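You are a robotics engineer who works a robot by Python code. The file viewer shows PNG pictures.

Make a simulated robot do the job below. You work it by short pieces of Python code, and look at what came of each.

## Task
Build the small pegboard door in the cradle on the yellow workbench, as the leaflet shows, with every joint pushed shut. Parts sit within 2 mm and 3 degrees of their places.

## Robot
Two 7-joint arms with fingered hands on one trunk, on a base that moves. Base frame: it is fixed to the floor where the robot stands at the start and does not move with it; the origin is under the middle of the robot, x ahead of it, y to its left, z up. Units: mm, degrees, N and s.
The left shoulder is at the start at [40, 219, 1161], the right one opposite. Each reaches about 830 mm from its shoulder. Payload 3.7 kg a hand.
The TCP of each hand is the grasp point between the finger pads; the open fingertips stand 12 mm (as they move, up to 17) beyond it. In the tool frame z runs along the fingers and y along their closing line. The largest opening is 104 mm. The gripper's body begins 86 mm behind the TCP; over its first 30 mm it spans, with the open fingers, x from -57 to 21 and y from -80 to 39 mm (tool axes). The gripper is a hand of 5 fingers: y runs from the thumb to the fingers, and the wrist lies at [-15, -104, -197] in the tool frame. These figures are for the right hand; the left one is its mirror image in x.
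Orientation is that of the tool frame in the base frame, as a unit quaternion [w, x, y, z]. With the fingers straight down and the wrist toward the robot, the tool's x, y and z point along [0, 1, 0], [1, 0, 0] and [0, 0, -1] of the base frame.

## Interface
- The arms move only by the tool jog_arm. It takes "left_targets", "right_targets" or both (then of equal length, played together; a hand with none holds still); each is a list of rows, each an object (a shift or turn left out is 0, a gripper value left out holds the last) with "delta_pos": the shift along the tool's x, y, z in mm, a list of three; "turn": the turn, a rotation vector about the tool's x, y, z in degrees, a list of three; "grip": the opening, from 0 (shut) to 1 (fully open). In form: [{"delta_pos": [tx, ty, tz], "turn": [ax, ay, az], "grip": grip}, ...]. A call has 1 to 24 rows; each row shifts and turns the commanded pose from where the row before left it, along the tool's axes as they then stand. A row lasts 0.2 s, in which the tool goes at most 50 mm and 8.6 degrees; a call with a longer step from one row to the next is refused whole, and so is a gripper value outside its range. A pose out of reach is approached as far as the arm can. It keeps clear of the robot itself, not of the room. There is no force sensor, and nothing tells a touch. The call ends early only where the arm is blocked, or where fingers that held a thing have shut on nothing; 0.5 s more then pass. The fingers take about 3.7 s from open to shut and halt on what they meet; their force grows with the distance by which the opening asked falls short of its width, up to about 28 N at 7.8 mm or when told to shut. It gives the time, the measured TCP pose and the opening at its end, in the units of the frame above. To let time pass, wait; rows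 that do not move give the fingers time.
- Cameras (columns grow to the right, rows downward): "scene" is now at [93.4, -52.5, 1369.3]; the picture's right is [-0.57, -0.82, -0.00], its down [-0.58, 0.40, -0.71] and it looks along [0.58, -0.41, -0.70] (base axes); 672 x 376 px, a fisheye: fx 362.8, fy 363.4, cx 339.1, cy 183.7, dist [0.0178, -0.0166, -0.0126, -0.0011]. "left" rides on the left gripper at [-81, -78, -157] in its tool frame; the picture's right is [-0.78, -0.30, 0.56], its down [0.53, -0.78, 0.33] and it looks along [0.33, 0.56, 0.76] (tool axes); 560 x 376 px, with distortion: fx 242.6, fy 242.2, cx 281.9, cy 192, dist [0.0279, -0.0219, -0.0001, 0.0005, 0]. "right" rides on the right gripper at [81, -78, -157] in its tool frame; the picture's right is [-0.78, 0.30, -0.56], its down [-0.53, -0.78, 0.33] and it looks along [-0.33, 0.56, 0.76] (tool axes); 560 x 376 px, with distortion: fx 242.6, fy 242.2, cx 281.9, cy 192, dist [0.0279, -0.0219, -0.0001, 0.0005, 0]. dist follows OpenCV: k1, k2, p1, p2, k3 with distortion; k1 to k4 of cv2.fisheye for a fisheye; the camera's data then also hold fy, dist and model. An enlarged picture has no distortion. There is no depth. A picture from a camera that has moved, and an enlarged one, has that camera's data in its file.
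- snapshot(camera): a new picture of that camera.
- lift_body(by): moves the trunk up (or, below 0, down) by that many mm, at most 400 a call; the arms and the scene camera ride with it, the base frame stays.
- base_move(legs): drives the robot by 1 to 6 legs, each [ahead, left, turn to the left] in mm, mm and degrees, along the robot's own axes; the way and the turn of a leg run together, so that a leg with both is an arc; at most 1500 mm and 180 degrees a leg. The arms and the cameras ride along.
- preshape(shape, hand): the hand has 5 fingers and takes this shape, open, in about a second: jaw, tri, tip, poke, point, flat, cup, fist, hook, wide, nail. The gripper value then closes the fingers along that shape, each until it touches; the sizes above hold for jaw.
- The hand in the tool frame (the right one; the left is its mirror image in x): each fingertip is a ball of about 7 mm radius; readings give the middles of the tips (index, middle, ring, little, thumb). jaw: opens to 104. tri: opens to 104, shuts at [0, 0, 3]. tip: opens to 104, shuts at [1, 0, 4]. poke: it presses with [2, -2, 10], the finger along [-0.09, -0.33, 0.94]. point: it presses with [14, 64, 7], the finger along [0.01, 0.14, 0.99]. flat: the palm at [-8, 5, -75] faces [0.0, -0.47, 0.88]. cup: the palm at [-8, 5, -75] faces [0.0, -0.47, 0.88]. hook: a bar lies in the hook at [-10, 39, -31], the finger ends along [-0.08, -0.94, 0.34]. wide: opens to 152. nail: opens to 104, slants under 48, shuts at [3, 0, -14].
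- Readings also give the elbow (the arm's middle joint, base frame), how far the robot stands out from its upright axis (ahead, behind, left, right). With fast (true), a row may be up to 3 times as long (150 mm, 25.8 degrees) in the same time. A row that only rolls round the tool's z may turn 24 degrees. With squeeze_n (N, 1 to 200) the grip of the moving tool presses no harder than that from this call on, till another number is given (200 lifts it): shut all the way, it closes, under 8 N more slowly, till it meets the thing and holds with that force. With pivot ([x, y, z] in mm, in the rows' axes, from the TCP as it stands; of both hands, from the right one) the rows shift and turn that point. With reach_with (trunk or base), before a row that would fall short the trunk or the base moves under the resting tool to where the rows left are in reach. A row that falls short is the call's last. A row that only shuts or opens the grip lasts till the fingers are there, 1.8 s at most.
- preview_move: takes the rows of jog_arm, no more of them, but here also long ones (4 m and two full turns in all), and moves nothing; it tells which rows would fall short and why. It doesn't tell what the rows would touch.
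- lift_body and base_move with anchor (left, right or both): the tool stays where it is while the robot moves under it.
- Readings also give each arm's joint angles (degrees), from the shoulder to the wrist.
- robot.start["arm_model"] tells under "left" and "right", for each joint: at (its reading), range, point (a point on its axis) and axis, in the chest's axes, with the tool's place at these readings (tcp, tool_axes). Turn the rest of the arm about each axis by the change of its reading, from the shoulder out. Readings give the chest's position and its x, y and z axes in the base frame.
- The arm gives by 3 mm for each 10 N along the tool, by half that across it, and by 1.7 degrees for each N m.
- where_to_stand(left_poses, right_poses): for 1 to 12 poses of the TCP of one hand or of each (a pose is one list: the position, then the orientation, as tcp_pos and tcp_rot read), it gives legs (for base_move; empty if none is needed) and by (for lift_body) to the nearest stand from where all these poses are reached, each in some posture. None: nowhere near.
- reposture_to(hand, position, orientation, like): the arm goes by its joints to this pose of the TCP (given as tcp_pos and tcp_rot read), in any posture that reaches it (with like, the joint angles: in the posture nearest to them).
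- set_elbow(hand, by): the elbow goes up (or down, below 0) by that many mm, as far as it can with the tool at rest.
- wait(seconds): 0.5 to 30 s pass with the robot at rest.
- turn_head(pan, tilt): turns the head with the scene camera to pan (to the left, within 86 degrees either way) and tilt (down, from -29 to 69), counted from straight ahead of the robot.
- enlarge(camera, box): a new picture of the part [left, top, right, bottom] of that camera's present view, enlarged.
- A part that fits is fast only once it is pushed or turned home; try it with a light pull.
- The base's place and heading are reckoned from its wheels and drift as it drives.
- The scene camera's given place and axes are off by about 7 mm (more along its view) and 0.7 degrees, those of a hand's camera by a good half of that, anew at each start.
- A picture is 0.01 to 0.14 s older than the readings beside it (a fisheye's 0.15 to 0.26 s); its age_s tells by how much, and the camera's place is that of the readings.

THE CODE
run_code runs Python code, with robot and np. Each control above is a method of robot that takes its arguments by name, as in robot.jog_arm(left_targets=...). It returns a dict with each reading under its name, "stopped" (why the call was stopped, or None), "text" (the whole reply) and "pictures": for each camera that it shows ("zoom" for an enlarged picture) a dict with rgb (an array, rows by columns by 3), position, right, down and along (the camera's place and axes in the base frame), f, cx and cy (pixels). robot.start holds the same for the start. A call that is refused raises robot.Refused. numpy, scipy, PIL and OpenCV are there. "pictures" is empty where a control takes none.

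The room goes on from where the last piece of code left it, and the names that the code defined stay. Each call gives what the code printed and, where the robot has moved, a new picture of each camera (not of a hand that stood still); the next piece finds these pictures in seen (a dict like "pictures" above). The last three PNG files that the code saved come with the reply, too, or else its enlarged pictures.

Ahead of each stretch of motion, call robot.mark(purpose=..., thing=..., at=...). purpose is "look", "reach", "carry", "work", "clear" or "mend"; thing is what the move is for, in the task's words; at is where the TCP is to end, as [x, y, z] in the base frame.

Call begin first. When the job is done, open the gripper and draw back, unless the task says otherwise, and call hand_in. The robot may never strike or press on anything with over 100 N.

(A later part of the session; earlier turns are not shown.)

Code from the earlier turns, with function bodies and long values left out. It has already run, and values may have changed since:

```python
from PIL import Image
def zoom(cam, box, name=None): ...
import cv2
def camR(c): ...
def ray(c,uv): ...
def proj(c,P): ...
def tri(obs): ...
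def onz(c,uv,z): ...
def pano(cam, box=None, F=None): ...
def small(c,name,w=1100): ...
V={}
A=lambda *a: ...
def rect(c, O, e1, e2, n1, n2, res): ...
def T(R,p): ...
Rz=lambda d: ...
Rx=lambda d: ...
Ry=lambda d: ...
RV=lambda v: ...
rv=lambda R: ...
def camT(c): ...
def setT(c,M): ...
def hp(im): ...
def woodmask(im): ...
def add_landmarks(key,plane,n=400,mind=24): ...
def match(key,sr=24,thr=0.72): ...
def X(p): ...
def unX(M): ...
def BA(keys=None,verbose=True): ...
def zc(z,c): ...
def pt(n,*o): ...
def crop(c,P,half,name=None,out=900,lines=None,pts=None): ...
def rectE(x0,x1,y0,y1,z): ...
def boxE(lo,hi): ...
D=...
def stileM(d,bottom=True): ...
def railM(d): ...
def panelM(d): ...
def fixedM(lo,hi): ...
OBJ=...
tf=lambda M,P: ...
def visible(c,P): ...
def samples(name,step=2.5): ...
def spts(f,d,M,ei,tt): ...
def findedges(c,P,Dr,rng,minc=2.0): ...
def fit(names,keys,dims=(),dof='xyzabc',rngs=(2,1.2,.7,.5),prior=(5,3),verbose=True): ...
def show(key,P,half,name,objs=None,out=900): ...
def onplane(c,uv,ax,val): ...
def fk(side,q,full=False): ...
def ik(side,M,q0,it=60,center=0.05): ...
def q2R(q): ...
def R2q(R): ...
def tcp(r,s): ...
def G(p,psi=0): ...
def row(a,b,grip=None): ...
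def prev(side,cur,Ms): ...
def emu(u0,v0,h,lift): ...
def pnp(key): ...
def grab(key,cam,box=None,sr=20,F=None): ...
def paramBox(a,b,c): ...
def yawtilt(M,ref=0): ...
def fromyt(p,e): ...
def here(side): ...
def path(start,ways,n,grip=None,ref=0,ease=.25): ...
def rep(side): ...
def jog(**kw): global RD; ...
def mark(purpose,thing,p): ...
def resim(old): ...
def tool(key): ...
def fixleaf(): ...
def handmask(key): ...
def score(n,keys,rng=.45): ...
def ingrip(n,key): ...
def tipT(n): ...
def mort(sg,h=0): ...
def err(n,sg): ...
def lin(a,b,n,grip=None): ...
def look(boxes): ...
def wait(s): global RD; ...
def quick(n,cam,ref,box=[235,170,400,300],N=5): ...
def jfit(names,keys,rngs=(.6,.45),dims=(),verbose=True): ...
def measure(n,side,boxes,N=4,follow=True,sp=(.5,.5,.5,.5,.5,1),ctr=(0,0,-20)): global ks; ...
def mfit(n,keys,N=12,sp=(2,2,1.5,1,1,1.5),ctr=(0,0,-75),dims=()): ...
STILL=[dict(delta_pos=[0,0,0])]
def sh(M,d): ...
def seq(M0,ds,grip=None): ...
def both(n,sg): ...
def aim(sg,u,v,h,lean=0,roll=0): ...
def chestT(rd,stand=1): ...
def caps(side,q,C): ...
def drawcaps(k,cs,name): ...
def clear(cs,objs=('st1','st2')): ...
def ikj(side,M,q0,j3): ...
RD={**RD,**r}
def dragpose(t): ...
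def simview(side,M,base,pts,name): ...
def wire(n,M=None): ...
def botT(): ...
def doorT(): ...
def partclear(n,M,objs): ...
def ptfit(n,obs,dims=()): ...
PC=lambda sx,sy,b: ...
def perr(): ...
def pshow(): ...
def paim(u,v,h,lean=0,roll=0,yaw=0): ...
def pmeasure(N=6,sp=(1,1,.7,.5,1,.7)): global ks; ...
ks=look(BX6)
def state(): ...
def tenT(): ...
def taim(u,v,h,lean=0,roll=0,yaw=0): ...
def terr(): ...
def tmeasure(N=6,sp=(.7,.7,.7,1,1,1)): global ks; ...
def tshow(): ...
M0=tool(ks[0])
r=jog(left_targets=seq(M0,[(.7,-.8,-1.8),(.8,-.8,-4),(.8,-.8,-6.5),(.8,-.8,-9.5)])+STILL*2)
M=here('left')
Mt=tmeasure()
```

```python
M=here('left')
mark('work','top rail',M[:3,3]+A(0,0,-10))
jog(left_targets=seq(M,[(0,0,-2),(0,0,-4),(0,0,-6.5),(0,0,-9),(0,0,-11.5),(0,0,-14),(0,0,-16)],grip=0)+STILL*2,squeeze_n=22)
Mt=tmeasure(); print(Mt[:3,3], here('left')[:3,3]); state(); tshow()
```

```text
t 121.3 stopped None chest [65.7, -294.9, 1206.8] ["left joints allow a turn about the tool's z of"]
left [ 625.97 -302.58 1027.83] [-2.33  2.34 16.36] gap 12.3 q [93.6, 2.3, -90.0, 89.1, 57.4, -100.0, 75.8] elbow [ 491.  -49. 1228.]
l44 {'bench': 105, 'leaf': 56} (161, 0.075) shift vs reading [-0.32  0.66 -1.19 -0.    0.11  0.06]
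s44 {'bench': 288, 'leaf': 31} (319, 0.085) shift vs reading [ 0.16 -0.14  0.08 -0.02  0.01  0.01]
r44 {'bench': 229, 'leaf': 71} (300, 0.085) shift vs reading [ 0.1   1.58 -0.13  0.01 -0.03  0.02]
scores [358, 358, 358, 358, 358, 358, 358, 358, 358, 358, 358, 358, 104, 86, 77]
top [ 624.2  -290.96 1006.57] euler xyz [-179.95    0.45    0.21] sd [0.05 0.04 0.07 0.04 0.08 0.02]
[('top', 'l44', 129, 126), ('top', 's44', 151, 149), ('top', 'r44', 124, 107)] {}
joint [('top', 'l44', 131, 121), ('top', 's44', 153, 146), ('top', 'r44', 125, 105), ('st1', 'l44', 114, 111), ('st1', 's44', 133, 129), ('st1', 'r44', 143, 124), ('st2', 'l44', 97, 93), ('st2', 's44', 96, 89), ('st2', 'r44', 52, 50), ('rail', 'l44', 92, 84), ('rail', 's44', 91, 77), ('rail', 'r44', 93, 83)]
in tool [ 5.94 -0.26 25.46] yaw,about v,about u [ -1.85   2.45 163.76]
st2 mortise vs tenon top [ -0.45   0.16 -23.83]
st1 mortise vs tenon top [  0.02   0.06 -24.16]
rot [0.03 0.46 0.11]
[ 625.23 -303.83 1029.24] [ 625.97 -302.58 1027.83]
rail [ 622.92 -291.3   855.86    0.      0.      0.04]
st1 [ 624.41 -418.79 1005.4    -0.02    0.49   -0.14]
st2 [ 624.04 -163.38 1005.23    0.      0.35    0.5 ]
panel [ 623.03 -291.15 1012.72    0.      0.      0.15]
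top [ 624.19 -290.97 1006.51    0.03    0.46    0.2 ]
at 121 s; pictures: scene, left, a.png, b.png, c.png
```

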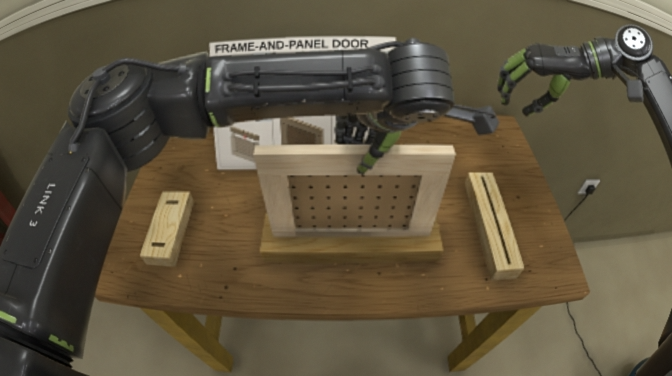

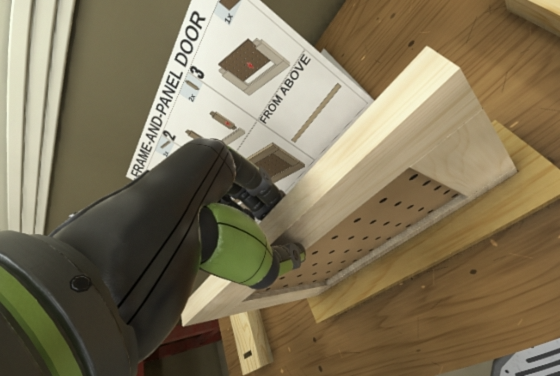

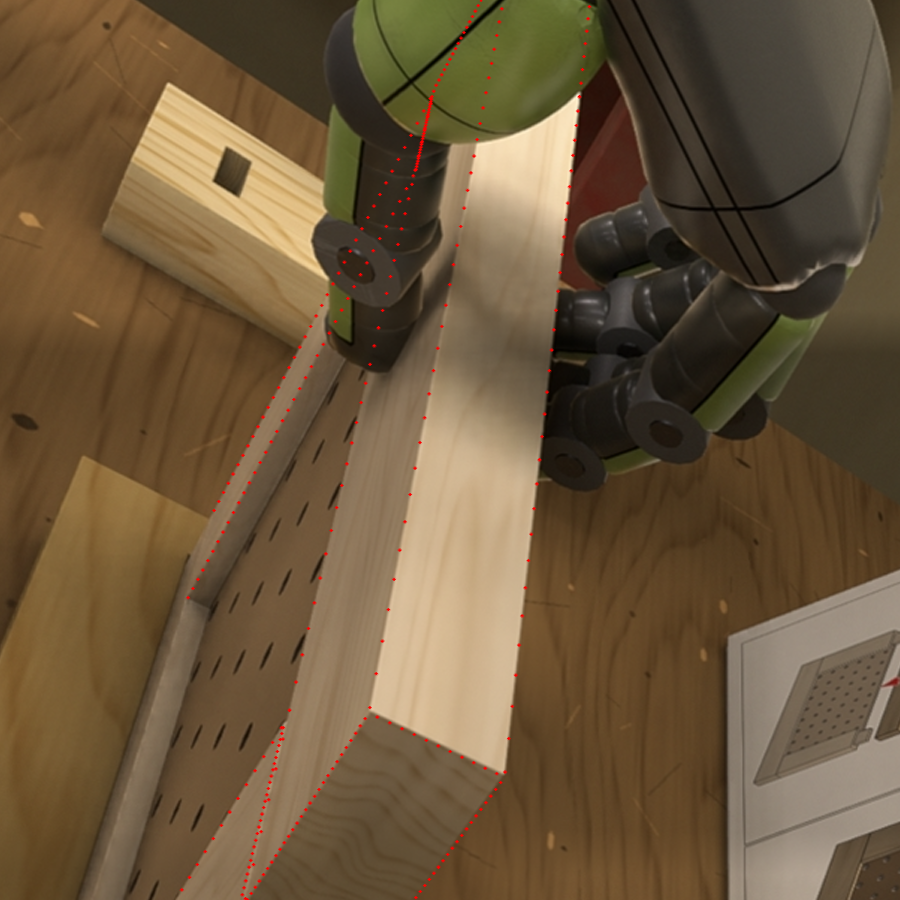

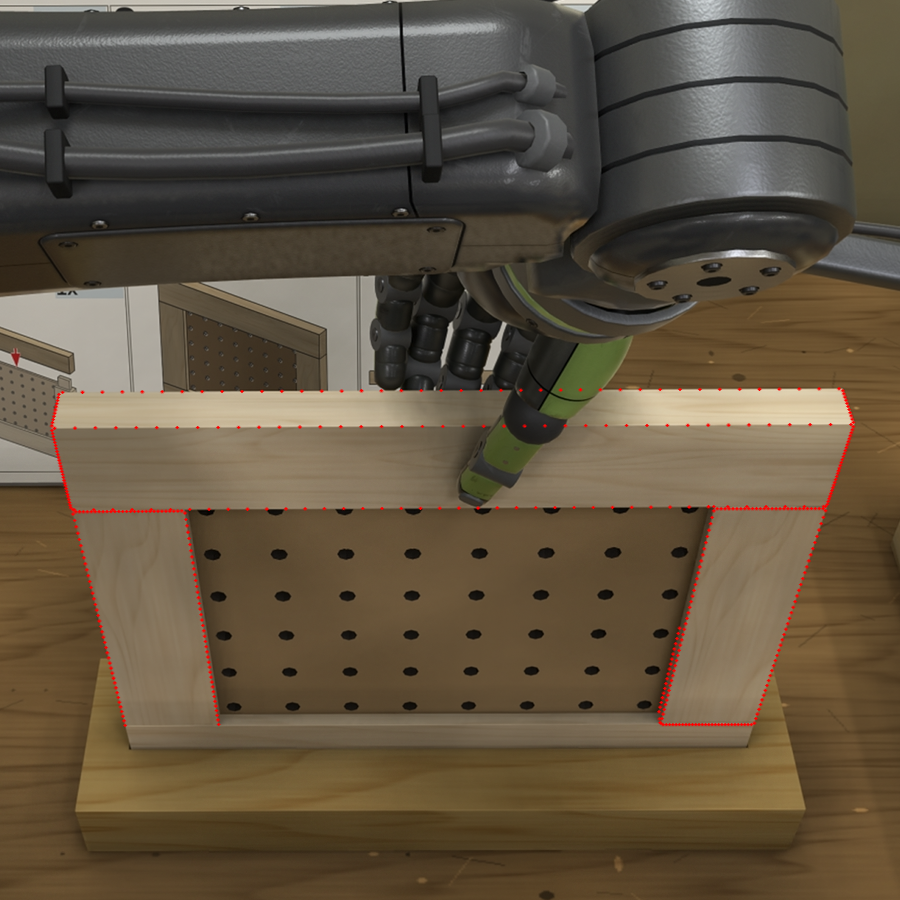

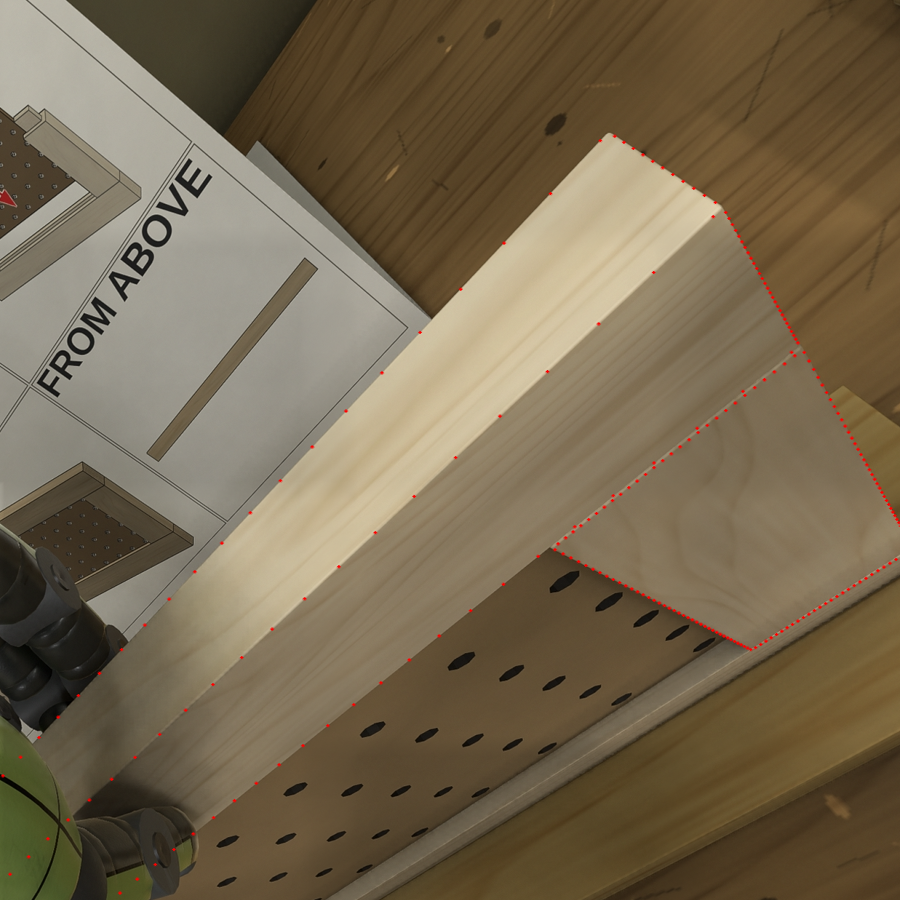

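```python
show(ks[2],(623,-441,1006),22,'a.png',[]);show(ks[0],(614,-420,1006),25,'b.png',[]);show(ks[1],(614,-163,1006),35,'c.png',[])
```

```text
at 121 s; pictures: a.png, b.png, c.png
```

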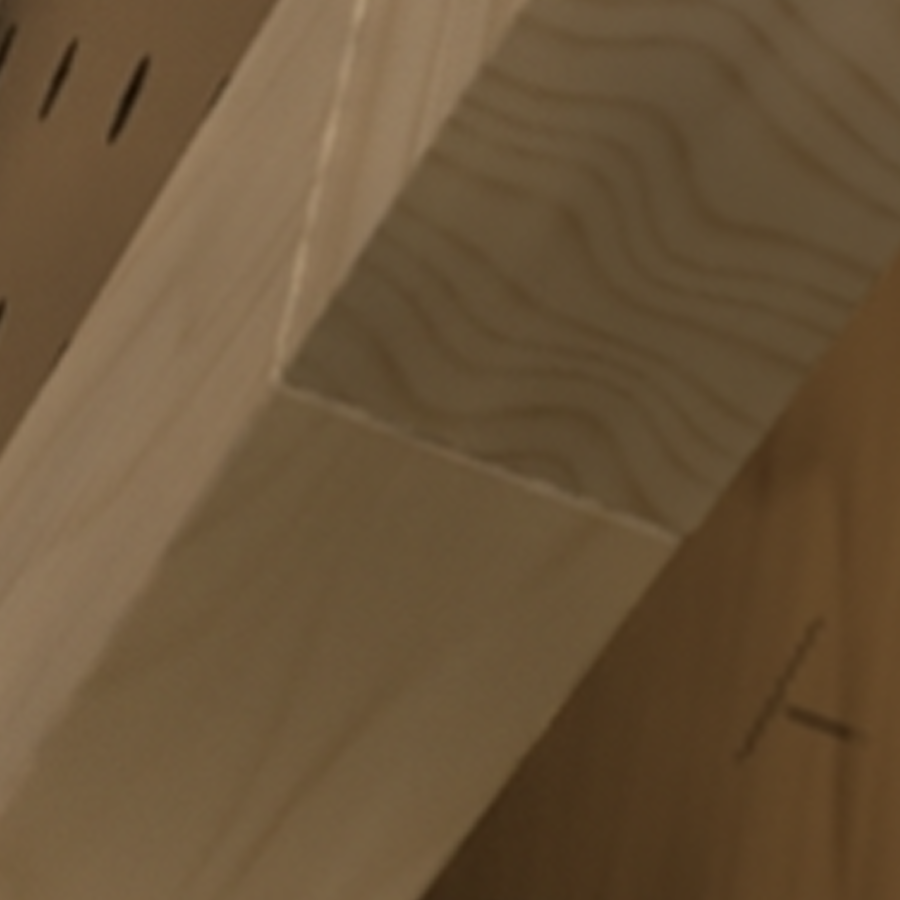

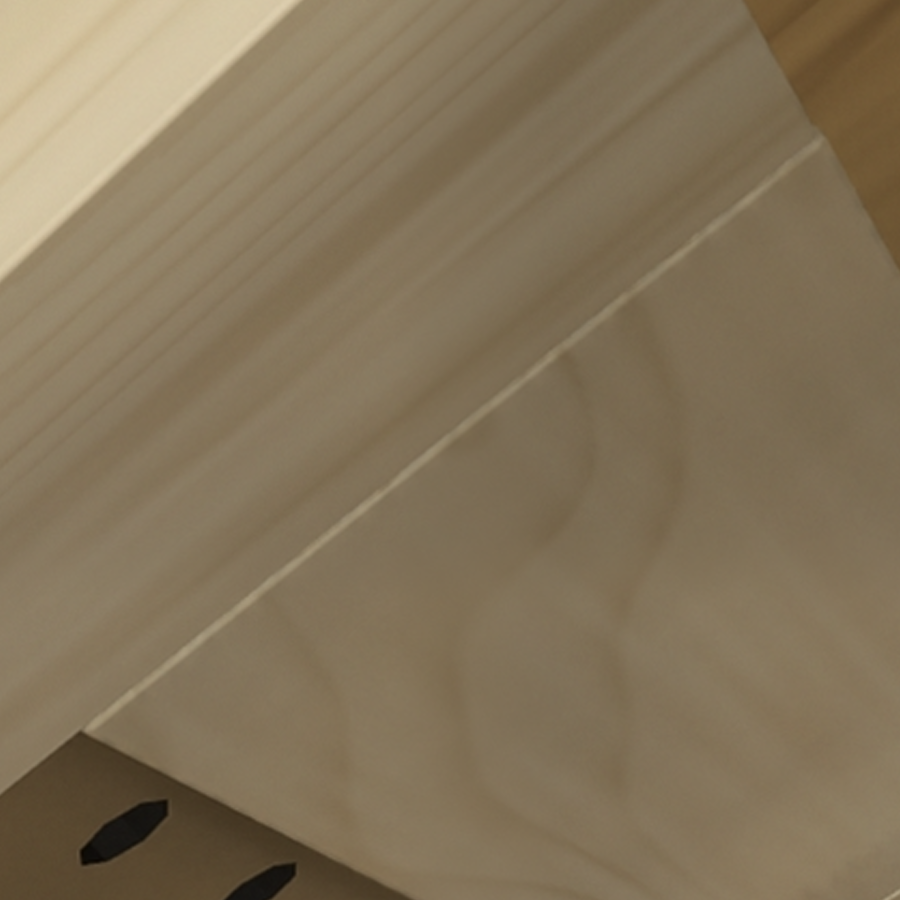

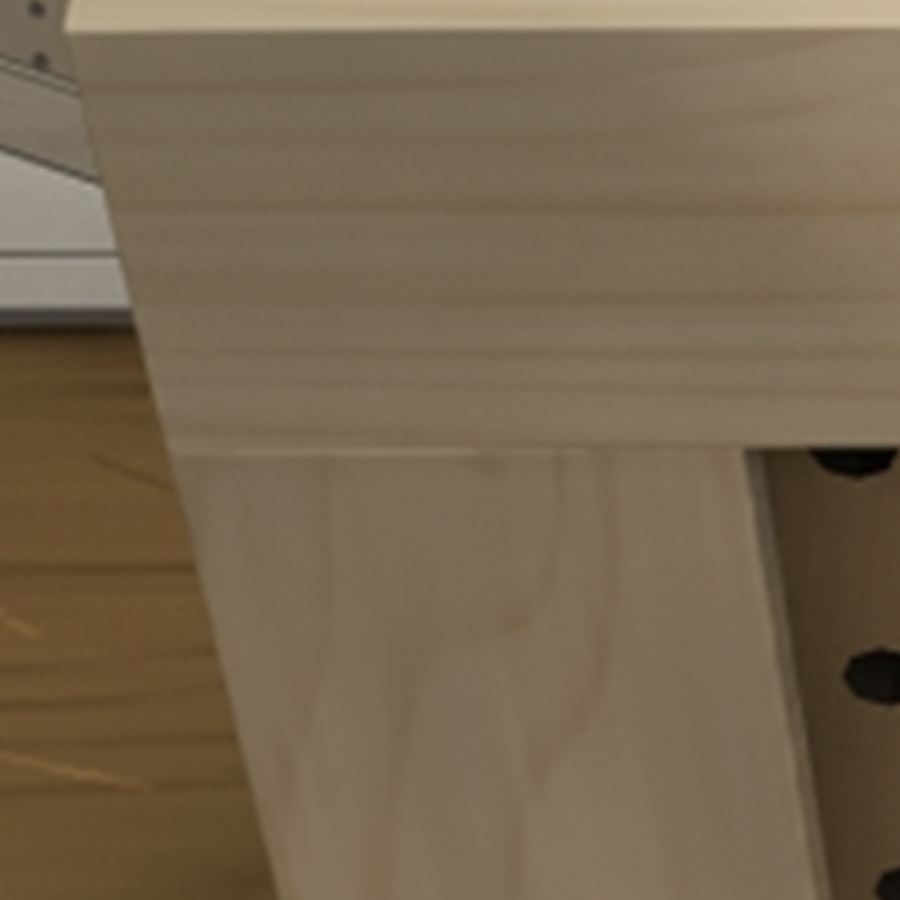

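```python
from scipy.ndimage import map_coordinates
def profile(key,a,b,zs):
    c=V[key];g=c['rgb'].astype(float).mean(2);out=[]
    for z in zs:
        P=np.array(a)[None]+np.linspace(0,1,120)[:,None]*(np.array(b)-np.array(a))[None]+A(0,0,z)
        uv=proj(c,P);out.append(map_coordinates(g,[uv[:,1],uv[:,0]],order=1).mean())
    return np.array(out)
def seams(name='a.png'):
    zs=np.arange(-5,5.01,.1);img=np.full((900,1000,3),255,np.uint8);i=0
    items=[]
    for n in('st1','st2'):
        Mo=OBJ[n][1];sx=1 if n=='st1' else -1
        for lab,z in(('top',0),('bot',-D['L'])):
            Pa=[tf(Mo,A(s*10,y,z)) for s in(1,-1) for y in(-18,18)];Pa=sorted(Pa,key=lambda p:p[0])[:2]
            for k in ks[:2]: items.append((n+' '+lab+' front '+k,k,Pa[0],Pa[1]))
            if n=='st1':
                Pa=[tf(Mo,A(x,s*22.25,z)) for s in(1,-1) for x in(-7,7)];Pa=sorted(Pa,key=lambda p:p[1])[:2]
                items.append((n+' '+lab+' end '+ks[2],ks[2],Pa[0],Pa[1]))
    for i,(lab,k,a,b) in enumerate(items):
        p=profile(k,a,b,zs);ox=(i%2)*500;oy=(i//2)*180
        for z in range(-5,6): cv2.line(img,(ox+250+z*45,oy+20),(ox+250+z*45,oy+170),(220,220,220) if z else (150,150,255),1)
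        q=np.c_[ox+250+zs*45,oy+120-(p-np.median(p))*3].astype(np.int32);cv2.polylines(img,[q],False,(0,0,0),1,cv2.LINE_AA)
        cv2.putText(img,lab+' z0=%.1f'%a[2],(ox+10,oy+16),0,.5,(200,0,0),1,cv2.LINE_AA)
    Image.fromarray(img).save(name)
seams()
show(ks[2],(623,-441,856),30,'b.png',[]);show(ks[0],(614,-420,856),30,'c.png',[])
```

```text
at 121 s; pictures: a.png, b.png, c.png
```

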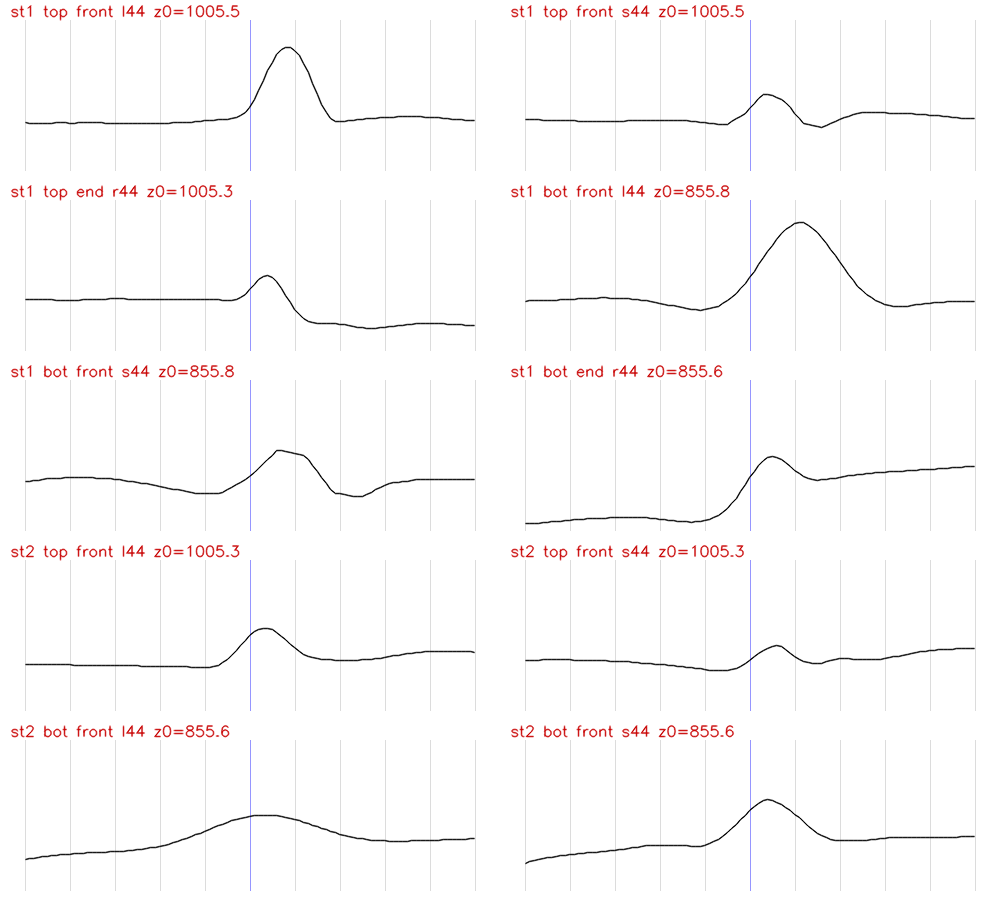

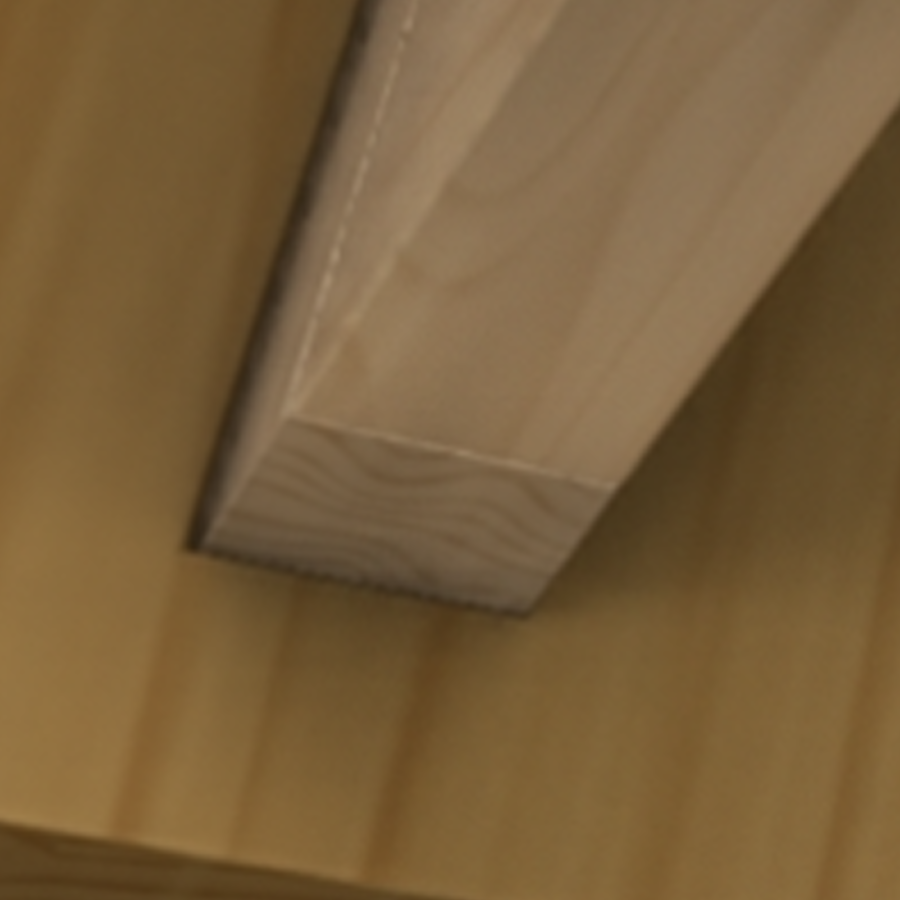

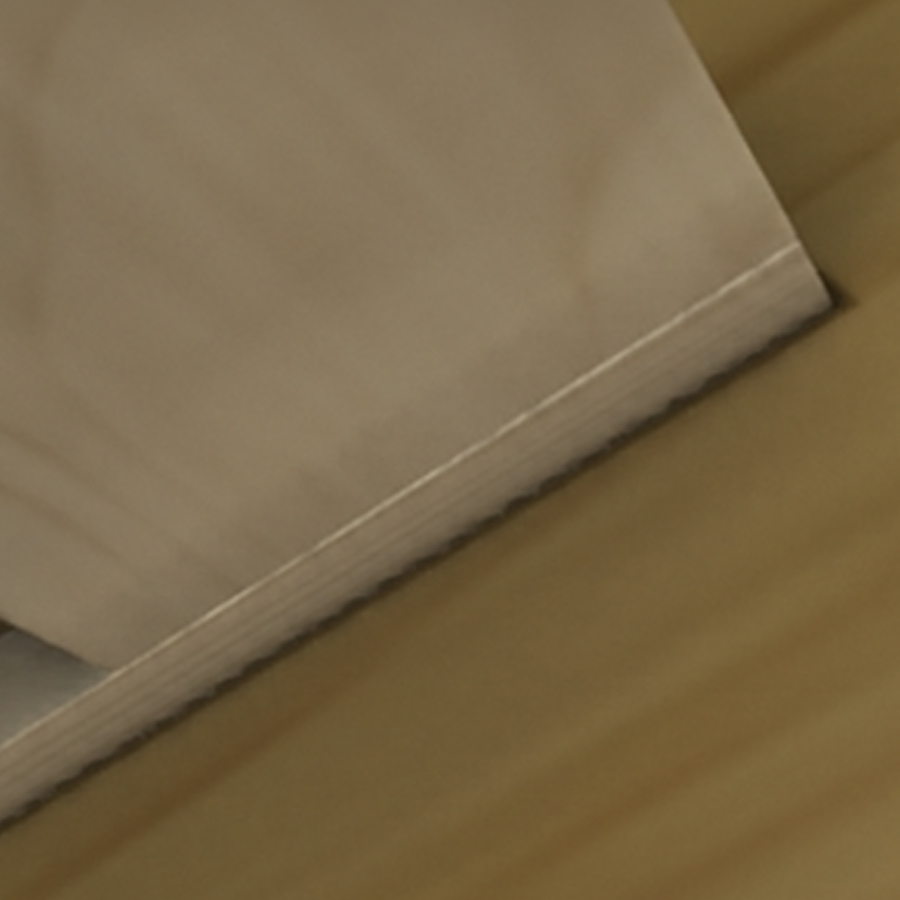

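```python
M=here('left')
jog(left_targets=seq(M,[(-.8,0,-2.5),(-1.6,0,-5)])+STILL*2)
Mt=tmeasure(); print(Mt[:3,3], here('left')[:3,3]); state(); seams();show(ks[2],(623,-441,1006),22,'b.png',[]);show(ks[1],(623,-291,960),185,'c.png',[])
```

```text
t 122.4 stopped None chest [65.4, -294.7, 1206.8] ["left joints allow a turn about the tool's z of"]
left [ 623.01 -305.1  1026.33] [-2.31  2.18 16.38] gap 12.9 q [93.3, 2.2, -90.2, 89.3, 57.0, -100.0, 76.2] elbow [ 493.  -50. 1225.]
l45 {'bench': 98, 'leaf': 56} (154, 0.072) shift vs reading [ 0.1   0.14 -0.38 -0.01  0.01  0.04]
s45 {'bench': 285, 'leaf': 31} (316, 0.08) shift vs reading [ 0.14  0.01  0.11 -0.02  0.01  0.01]
r45 {'bench': 232, 'leaf': 71} (303, 0.086) shift vs reading [ 0.04  1.63 -0.05  0.01 -0.03  0.02]
scores [340, 340, 340, 340, 340, 340, 340, 340, 340, 340, 340, 340, 323, 94, 71]
top [ 623.14 -290.99 1006.76] euler xyz [-179.95    0.05    0.2 ] sd [0.06 0.04 0.07 0.04 0.09 0.02]
[('top', 'l45', 129, 125), ('top', 's45', 152, 149), ('top', 'r45', 130, 113)] {}
joint [('top', 'l45', 125, 122), ('top', 's45', 147, 141), ('top', 'r45', 125, 96), ('st1', 'l45', 114, 108), ('st1', 's45', 152, 152), ('st1', 'r45', 141, 108), ('st2', 'l45', 102, 90), ('st2', 's45', 114, 106), ('st2', 'r45', 63, 52), ('rail', 'l45', 91, 81), ('rail', 's45', 92, 77), ('rail', 'r45', 92, 80)]
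in tool [ 6.8  -0.4  23.09] yaw,about v,about u [ -1.8    2.66 163.79]
st2 mortise vs tenon top [ -0.36   0.22 -24.87]
st1 mortise vs tenon top [  0.28   0.06 -25.35]
rot [0.05 0.1  0.14]
[ 624.26 -304.03 1026.83] [ 623.01 -305.1  1026.33]
rail [ 622.92 -291.3   855.86    0.      0.      0.04]
st1 [ 623.39 -418.82 1006.66   -0.02    0.06   -0.19]
st2 [ 623.12 -163.47 1006.4     0.03    0.04    0.49]
panel [ 623.03 -291.15 1012.72    0.      0.      0.15]
top [ 623.24 -291.01 1006.61    0.05    0.1     0.21]
at 122 s; pictures: scene, a.png, b.png, c.png
```

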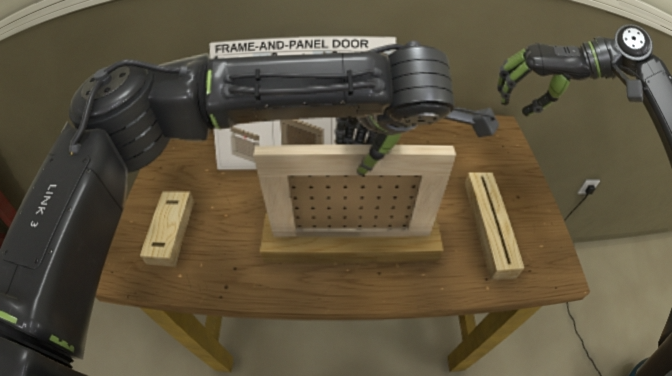

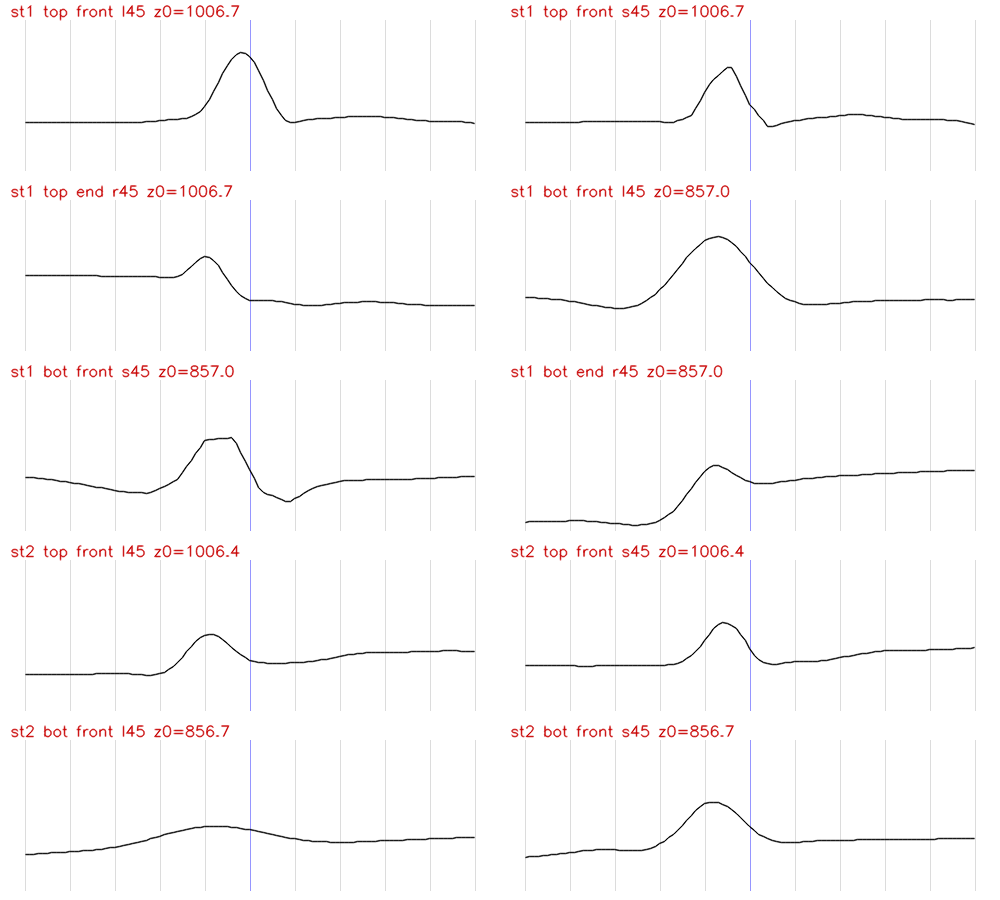

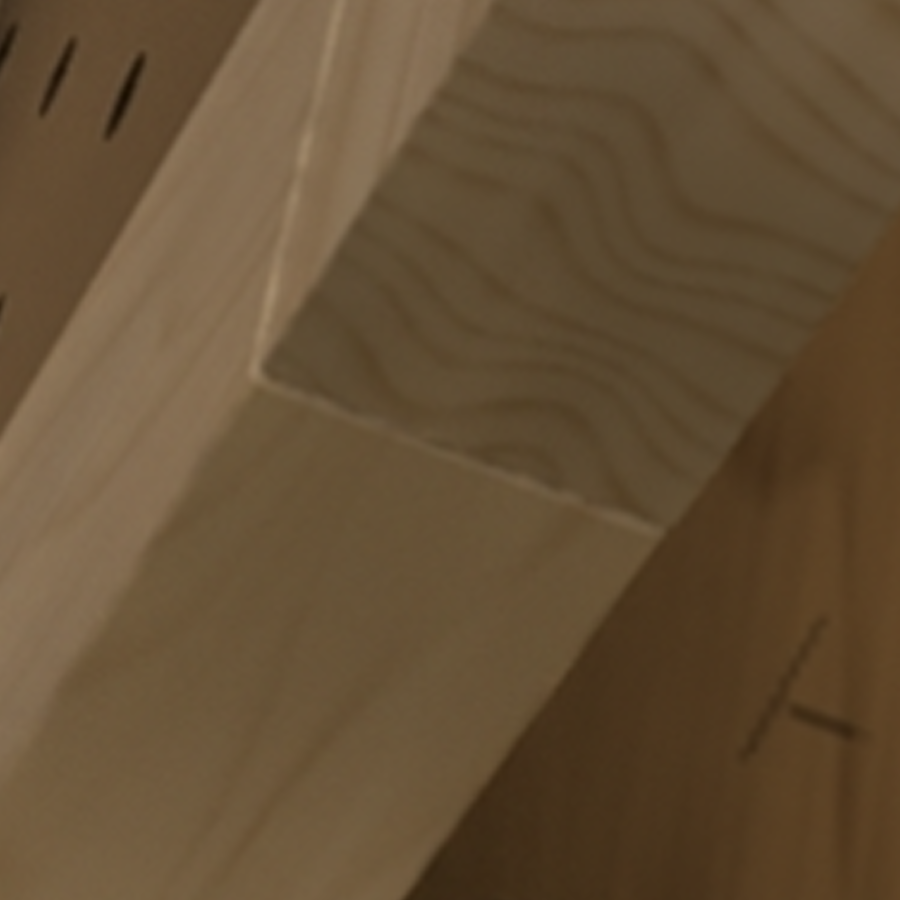

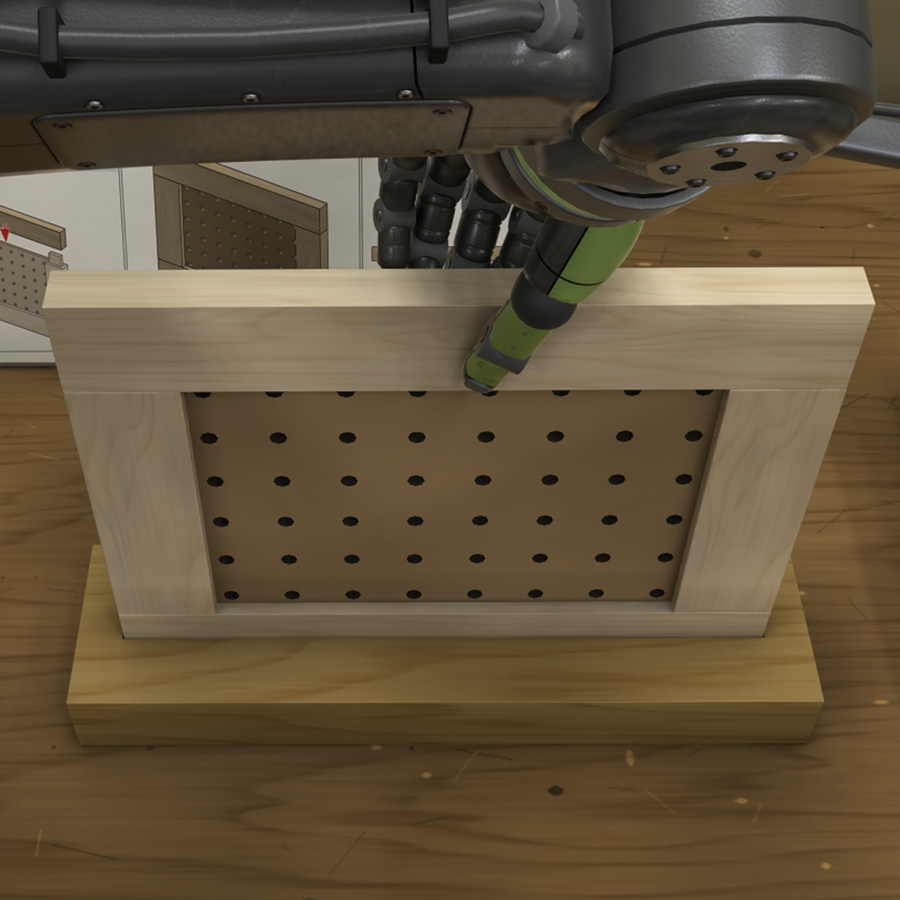

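```python
M=here('left')
print([ (j['range']) for j in robot.start['arm_model']['left']['joints']] if 'joints' in robot.start['arm_model']['left'] else robot.start['arm_model']['left'].keys())
W=[sh(M,(0,0,30)),sh(M,(0,0,60)),fromyt(A(600,-240,1125),A(-10,1,10)),fromyt(A(560,-80,1140),A(-25,0,0))]
rows=path(M,W,12)
print(robot.preview_move(left_targets=rows)['text'])
```

```text
dict_keys(['at', 'range', 'point', 'axis', 'slides', 'tcp', 'tool_axes'])
max step 31.2 4.33
every row is in reach
left fingertips at the last pose, as now bent (base frame): [[529.0, -234.0, 1127.0], [539.0, -221.0, 1128.0], [549.0, -207.0, 1132.0], [560.0, -199.0, 1144.0], [510.0, -211.0, 1129.0]]
at 122 s; pictures: scene
```

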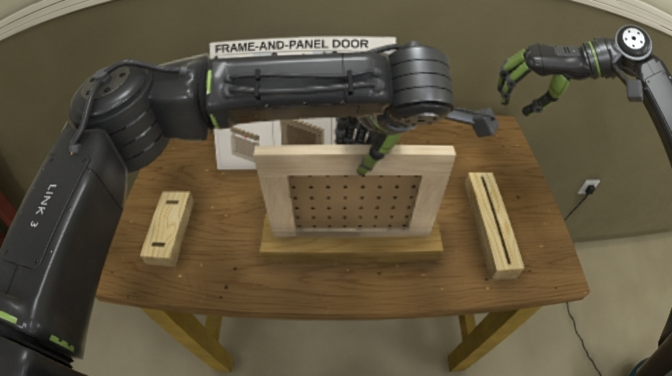

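```python
M=here('left')
mark('clear','top rail',(560,-80,1140))
jog(left_targets=seq(M,[(0.3,0,3),(0.6,0,6)])+[dict(grip=.5)]+STILL)
print(RD.get('left fingertips') or [ (k,v) for k,v in RD.items() if 'tip' in k and 'left' in k])
```

```text
t 124.3 stopped None chest [66.0, -294.5, 1206.9] ["left joints allow a turn about the tool's z of"]
left [ 624.78 -302.78 1022.73] [-2.37  2.6  16.58] gap 51.2 q [93.1, 2.4, -90.3, 89.5, 57.1, -100.0, 76.2] elbow [ 493.  -44. 1224.]
[('left_fingertips', [[-5.7, 33.0, 4.1], [11.2, 32.4, 4.6], [27.4, 34.0, 0.2], [41.7, 34.5, -12.0], [-0.3, -33.8, 2.8]])]
at 124 s; pictures: scene, left
```

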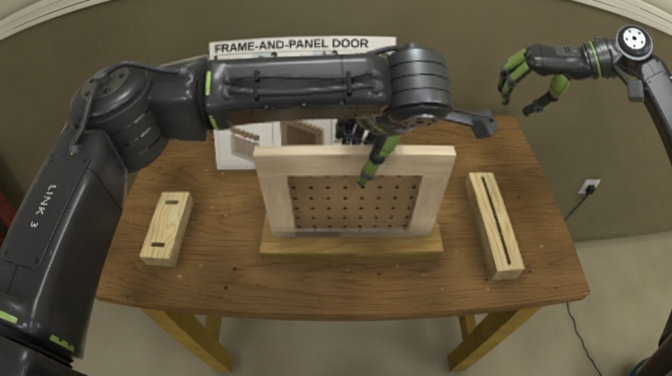

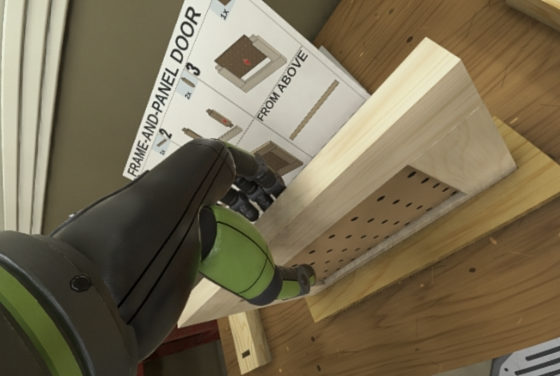

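```python
M=here('left')
W=[sh(M,(0,0,32)),sh(M,(0,0,64)),fromyt(A(600,-240,1125),A(-10,1,10)),fromyt(A(560,-80,1140),A(-25,0,0))]
jog(left_targets=path(M,W,12)+STILL*2)
ks=look({'left':[0,0,560,376],'scene':[120,40,560,310],'right':[0,0,460,376]})
jfit(['top','st1','st2'],ks,rngs=(1.2,.8,.6,.45));terr();state();err('st1',-1);err('st2',1)
seams();show(ks[1],(623,-291,930),330,'b.png',[]);show(ks[0],(623,-200,960),130,'c.png',[])
```

```text
max step 31.5 4.52
t 128.2 stopped None chest [64.9, -293.1, 1206.6] ["left joints allow a turn about the tool's z of"]
left [ 557.73  -78.96 1139.86] [-24.66  -0.23  -0.09] gap 51.2 q [94.6, 59.7, -67.0, 124.1, 83.0, -82.3, 40.3] elbow [ 344.  223. 1231.]
l46 {'bench': 248, 'leaf': 62} (310, 0.084) shift vs reading [ 0.94  0.74 -0.66 -0.02  0.11  0.01]
s46 {'bench': 372, 'leaf': 86} (458, 0.096) shift vs reading [0.22 0.53 0.2  0.02 0.   0.  ]
r46 {'bench': 251, 'leaf': 71} (322, 0.09) shift vs reading [ 0.36  0.98  0.51 -0.08 -0.06 -0.01]
joint [('top', 'l46', 153, 147), ('top', 's46', 166, 155), ('top', 'r46', 187, 156), ('st1', 'l46', 151, 110), ('st1', 's46', 153, 140), ('st1', 'r46', 158, 86), ('st2', 'l46', 145, 138), ('st2', 's46', 124, 124), ('st2', 'r46', 110, 81), ('rail', 'l46', 102, 84), ('rail', 's46', 91, 77), ('rail', 'r46', 95, 83)]
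st2 mortise vs tenon top [ -0.25   0.1  -25.25]
st1 mortise vs tenon top [  0.22   0.07 -25.26]
rot [0.05 0.12 0.1 ]
rail [ 622.92 -291.3   855.86    0.      0.      0.04]
st1 [ 623.39 -418.84 1006.43    0.01    0.02    0.02]
st2 [ 622.98 -163.38 1006.64    0.     -0.03    0.47]
panel [ 623.03 -291.15 1012.72    0.      0.      0.15]
top [ 623.17 -291.03 1006.47    0.05    0.12    0.2 ]
st1 tip vs mortise [  0.31   0.23 -24.32] rot u,v,z [ 0.01  0.02 -0.02]
st2 tip vs mortise [  0.23   0.17 -24.12] rot u,v,z [ 0.   -0.03  0.43]
at 128 s; pictures: scene, left, a.png, b.png, c.png
```

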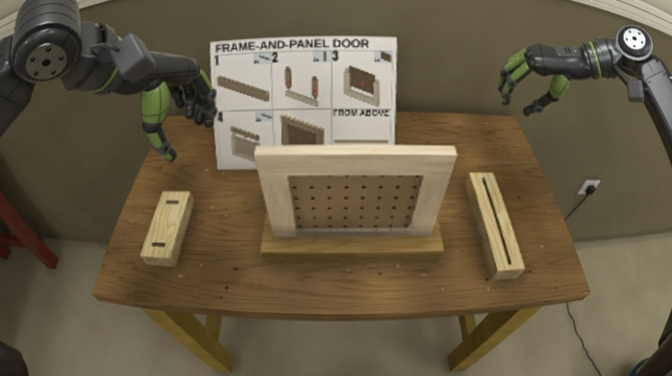

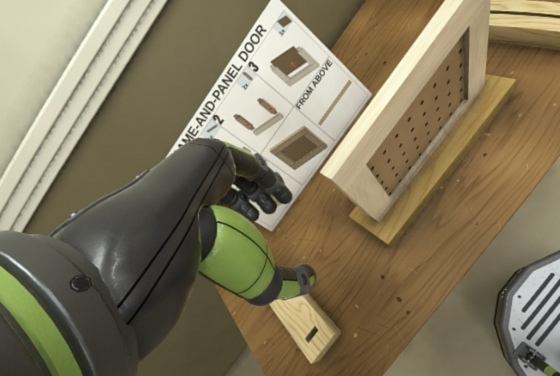

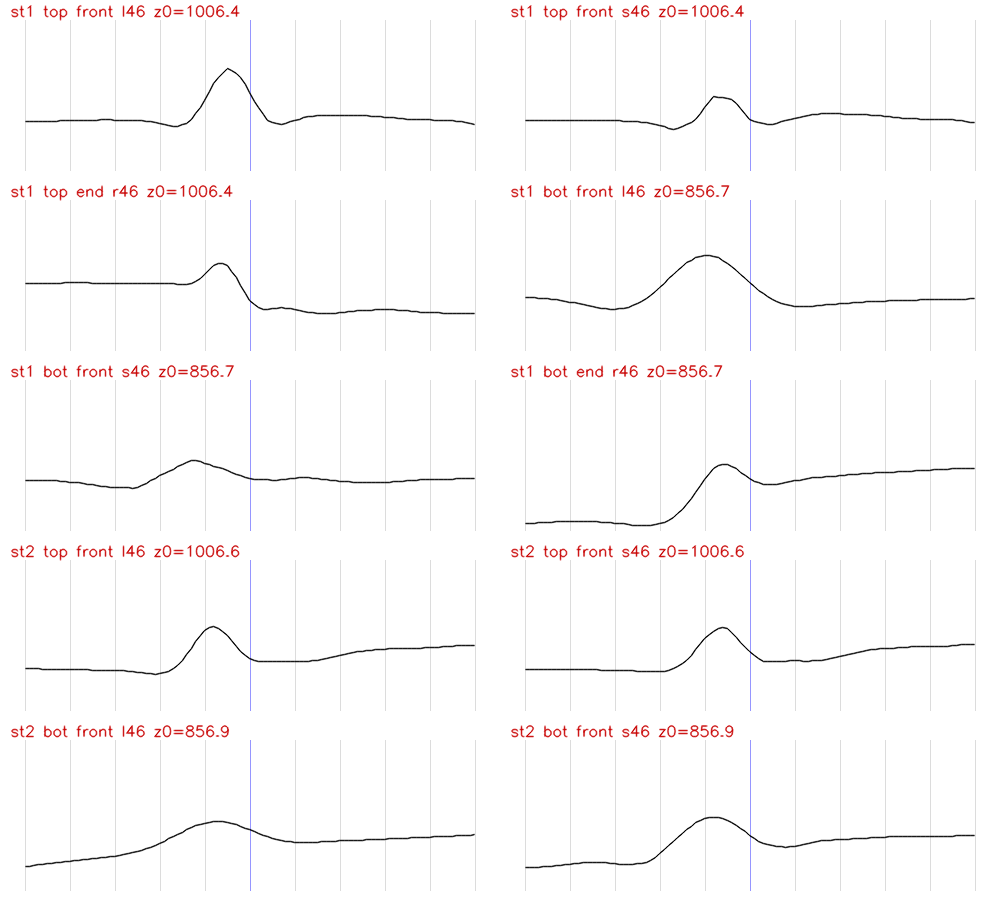

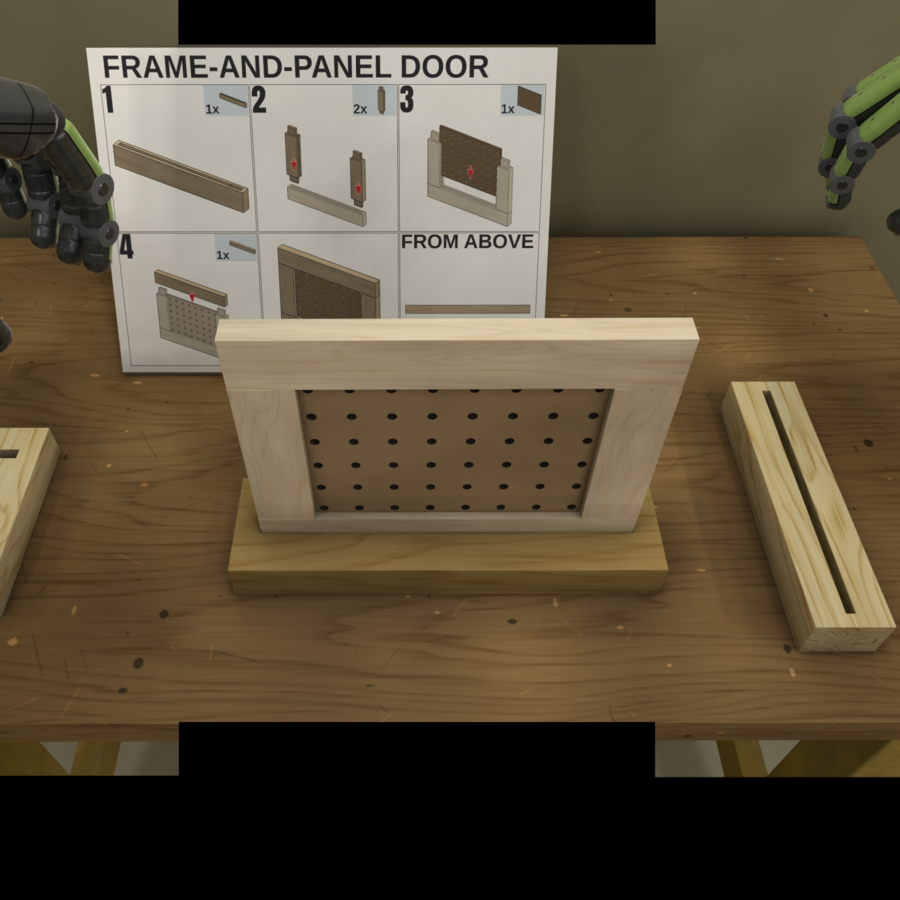

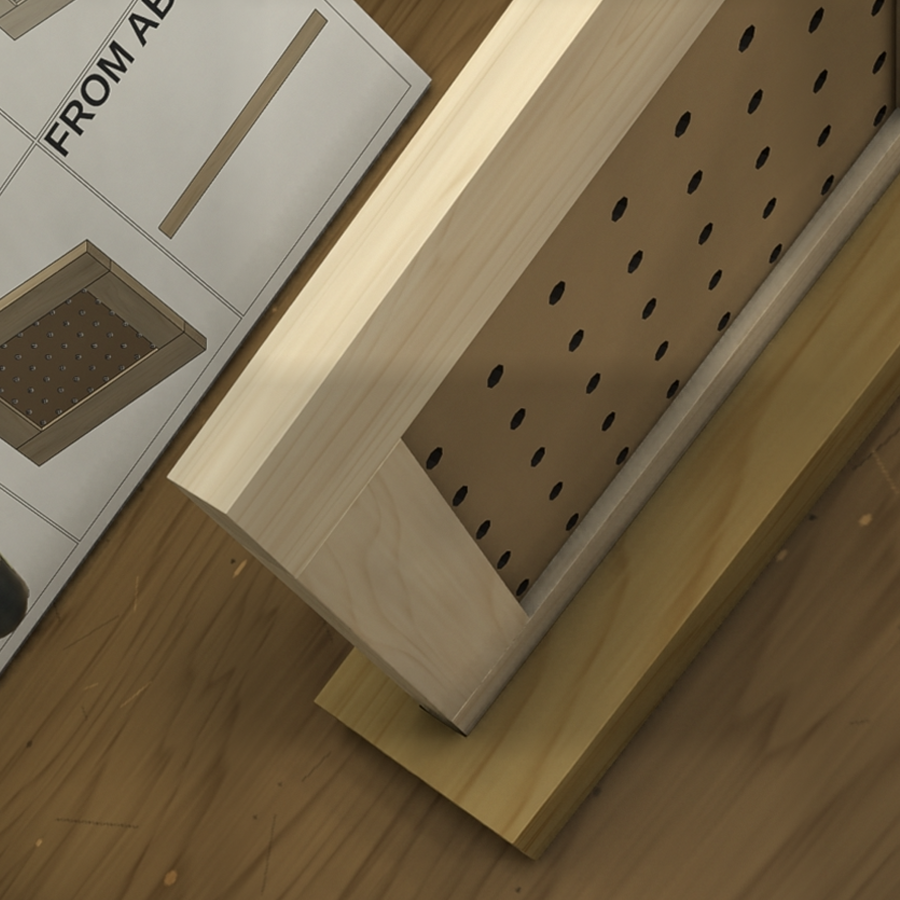

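Request:
hand_in()

```text
Handed in.
```

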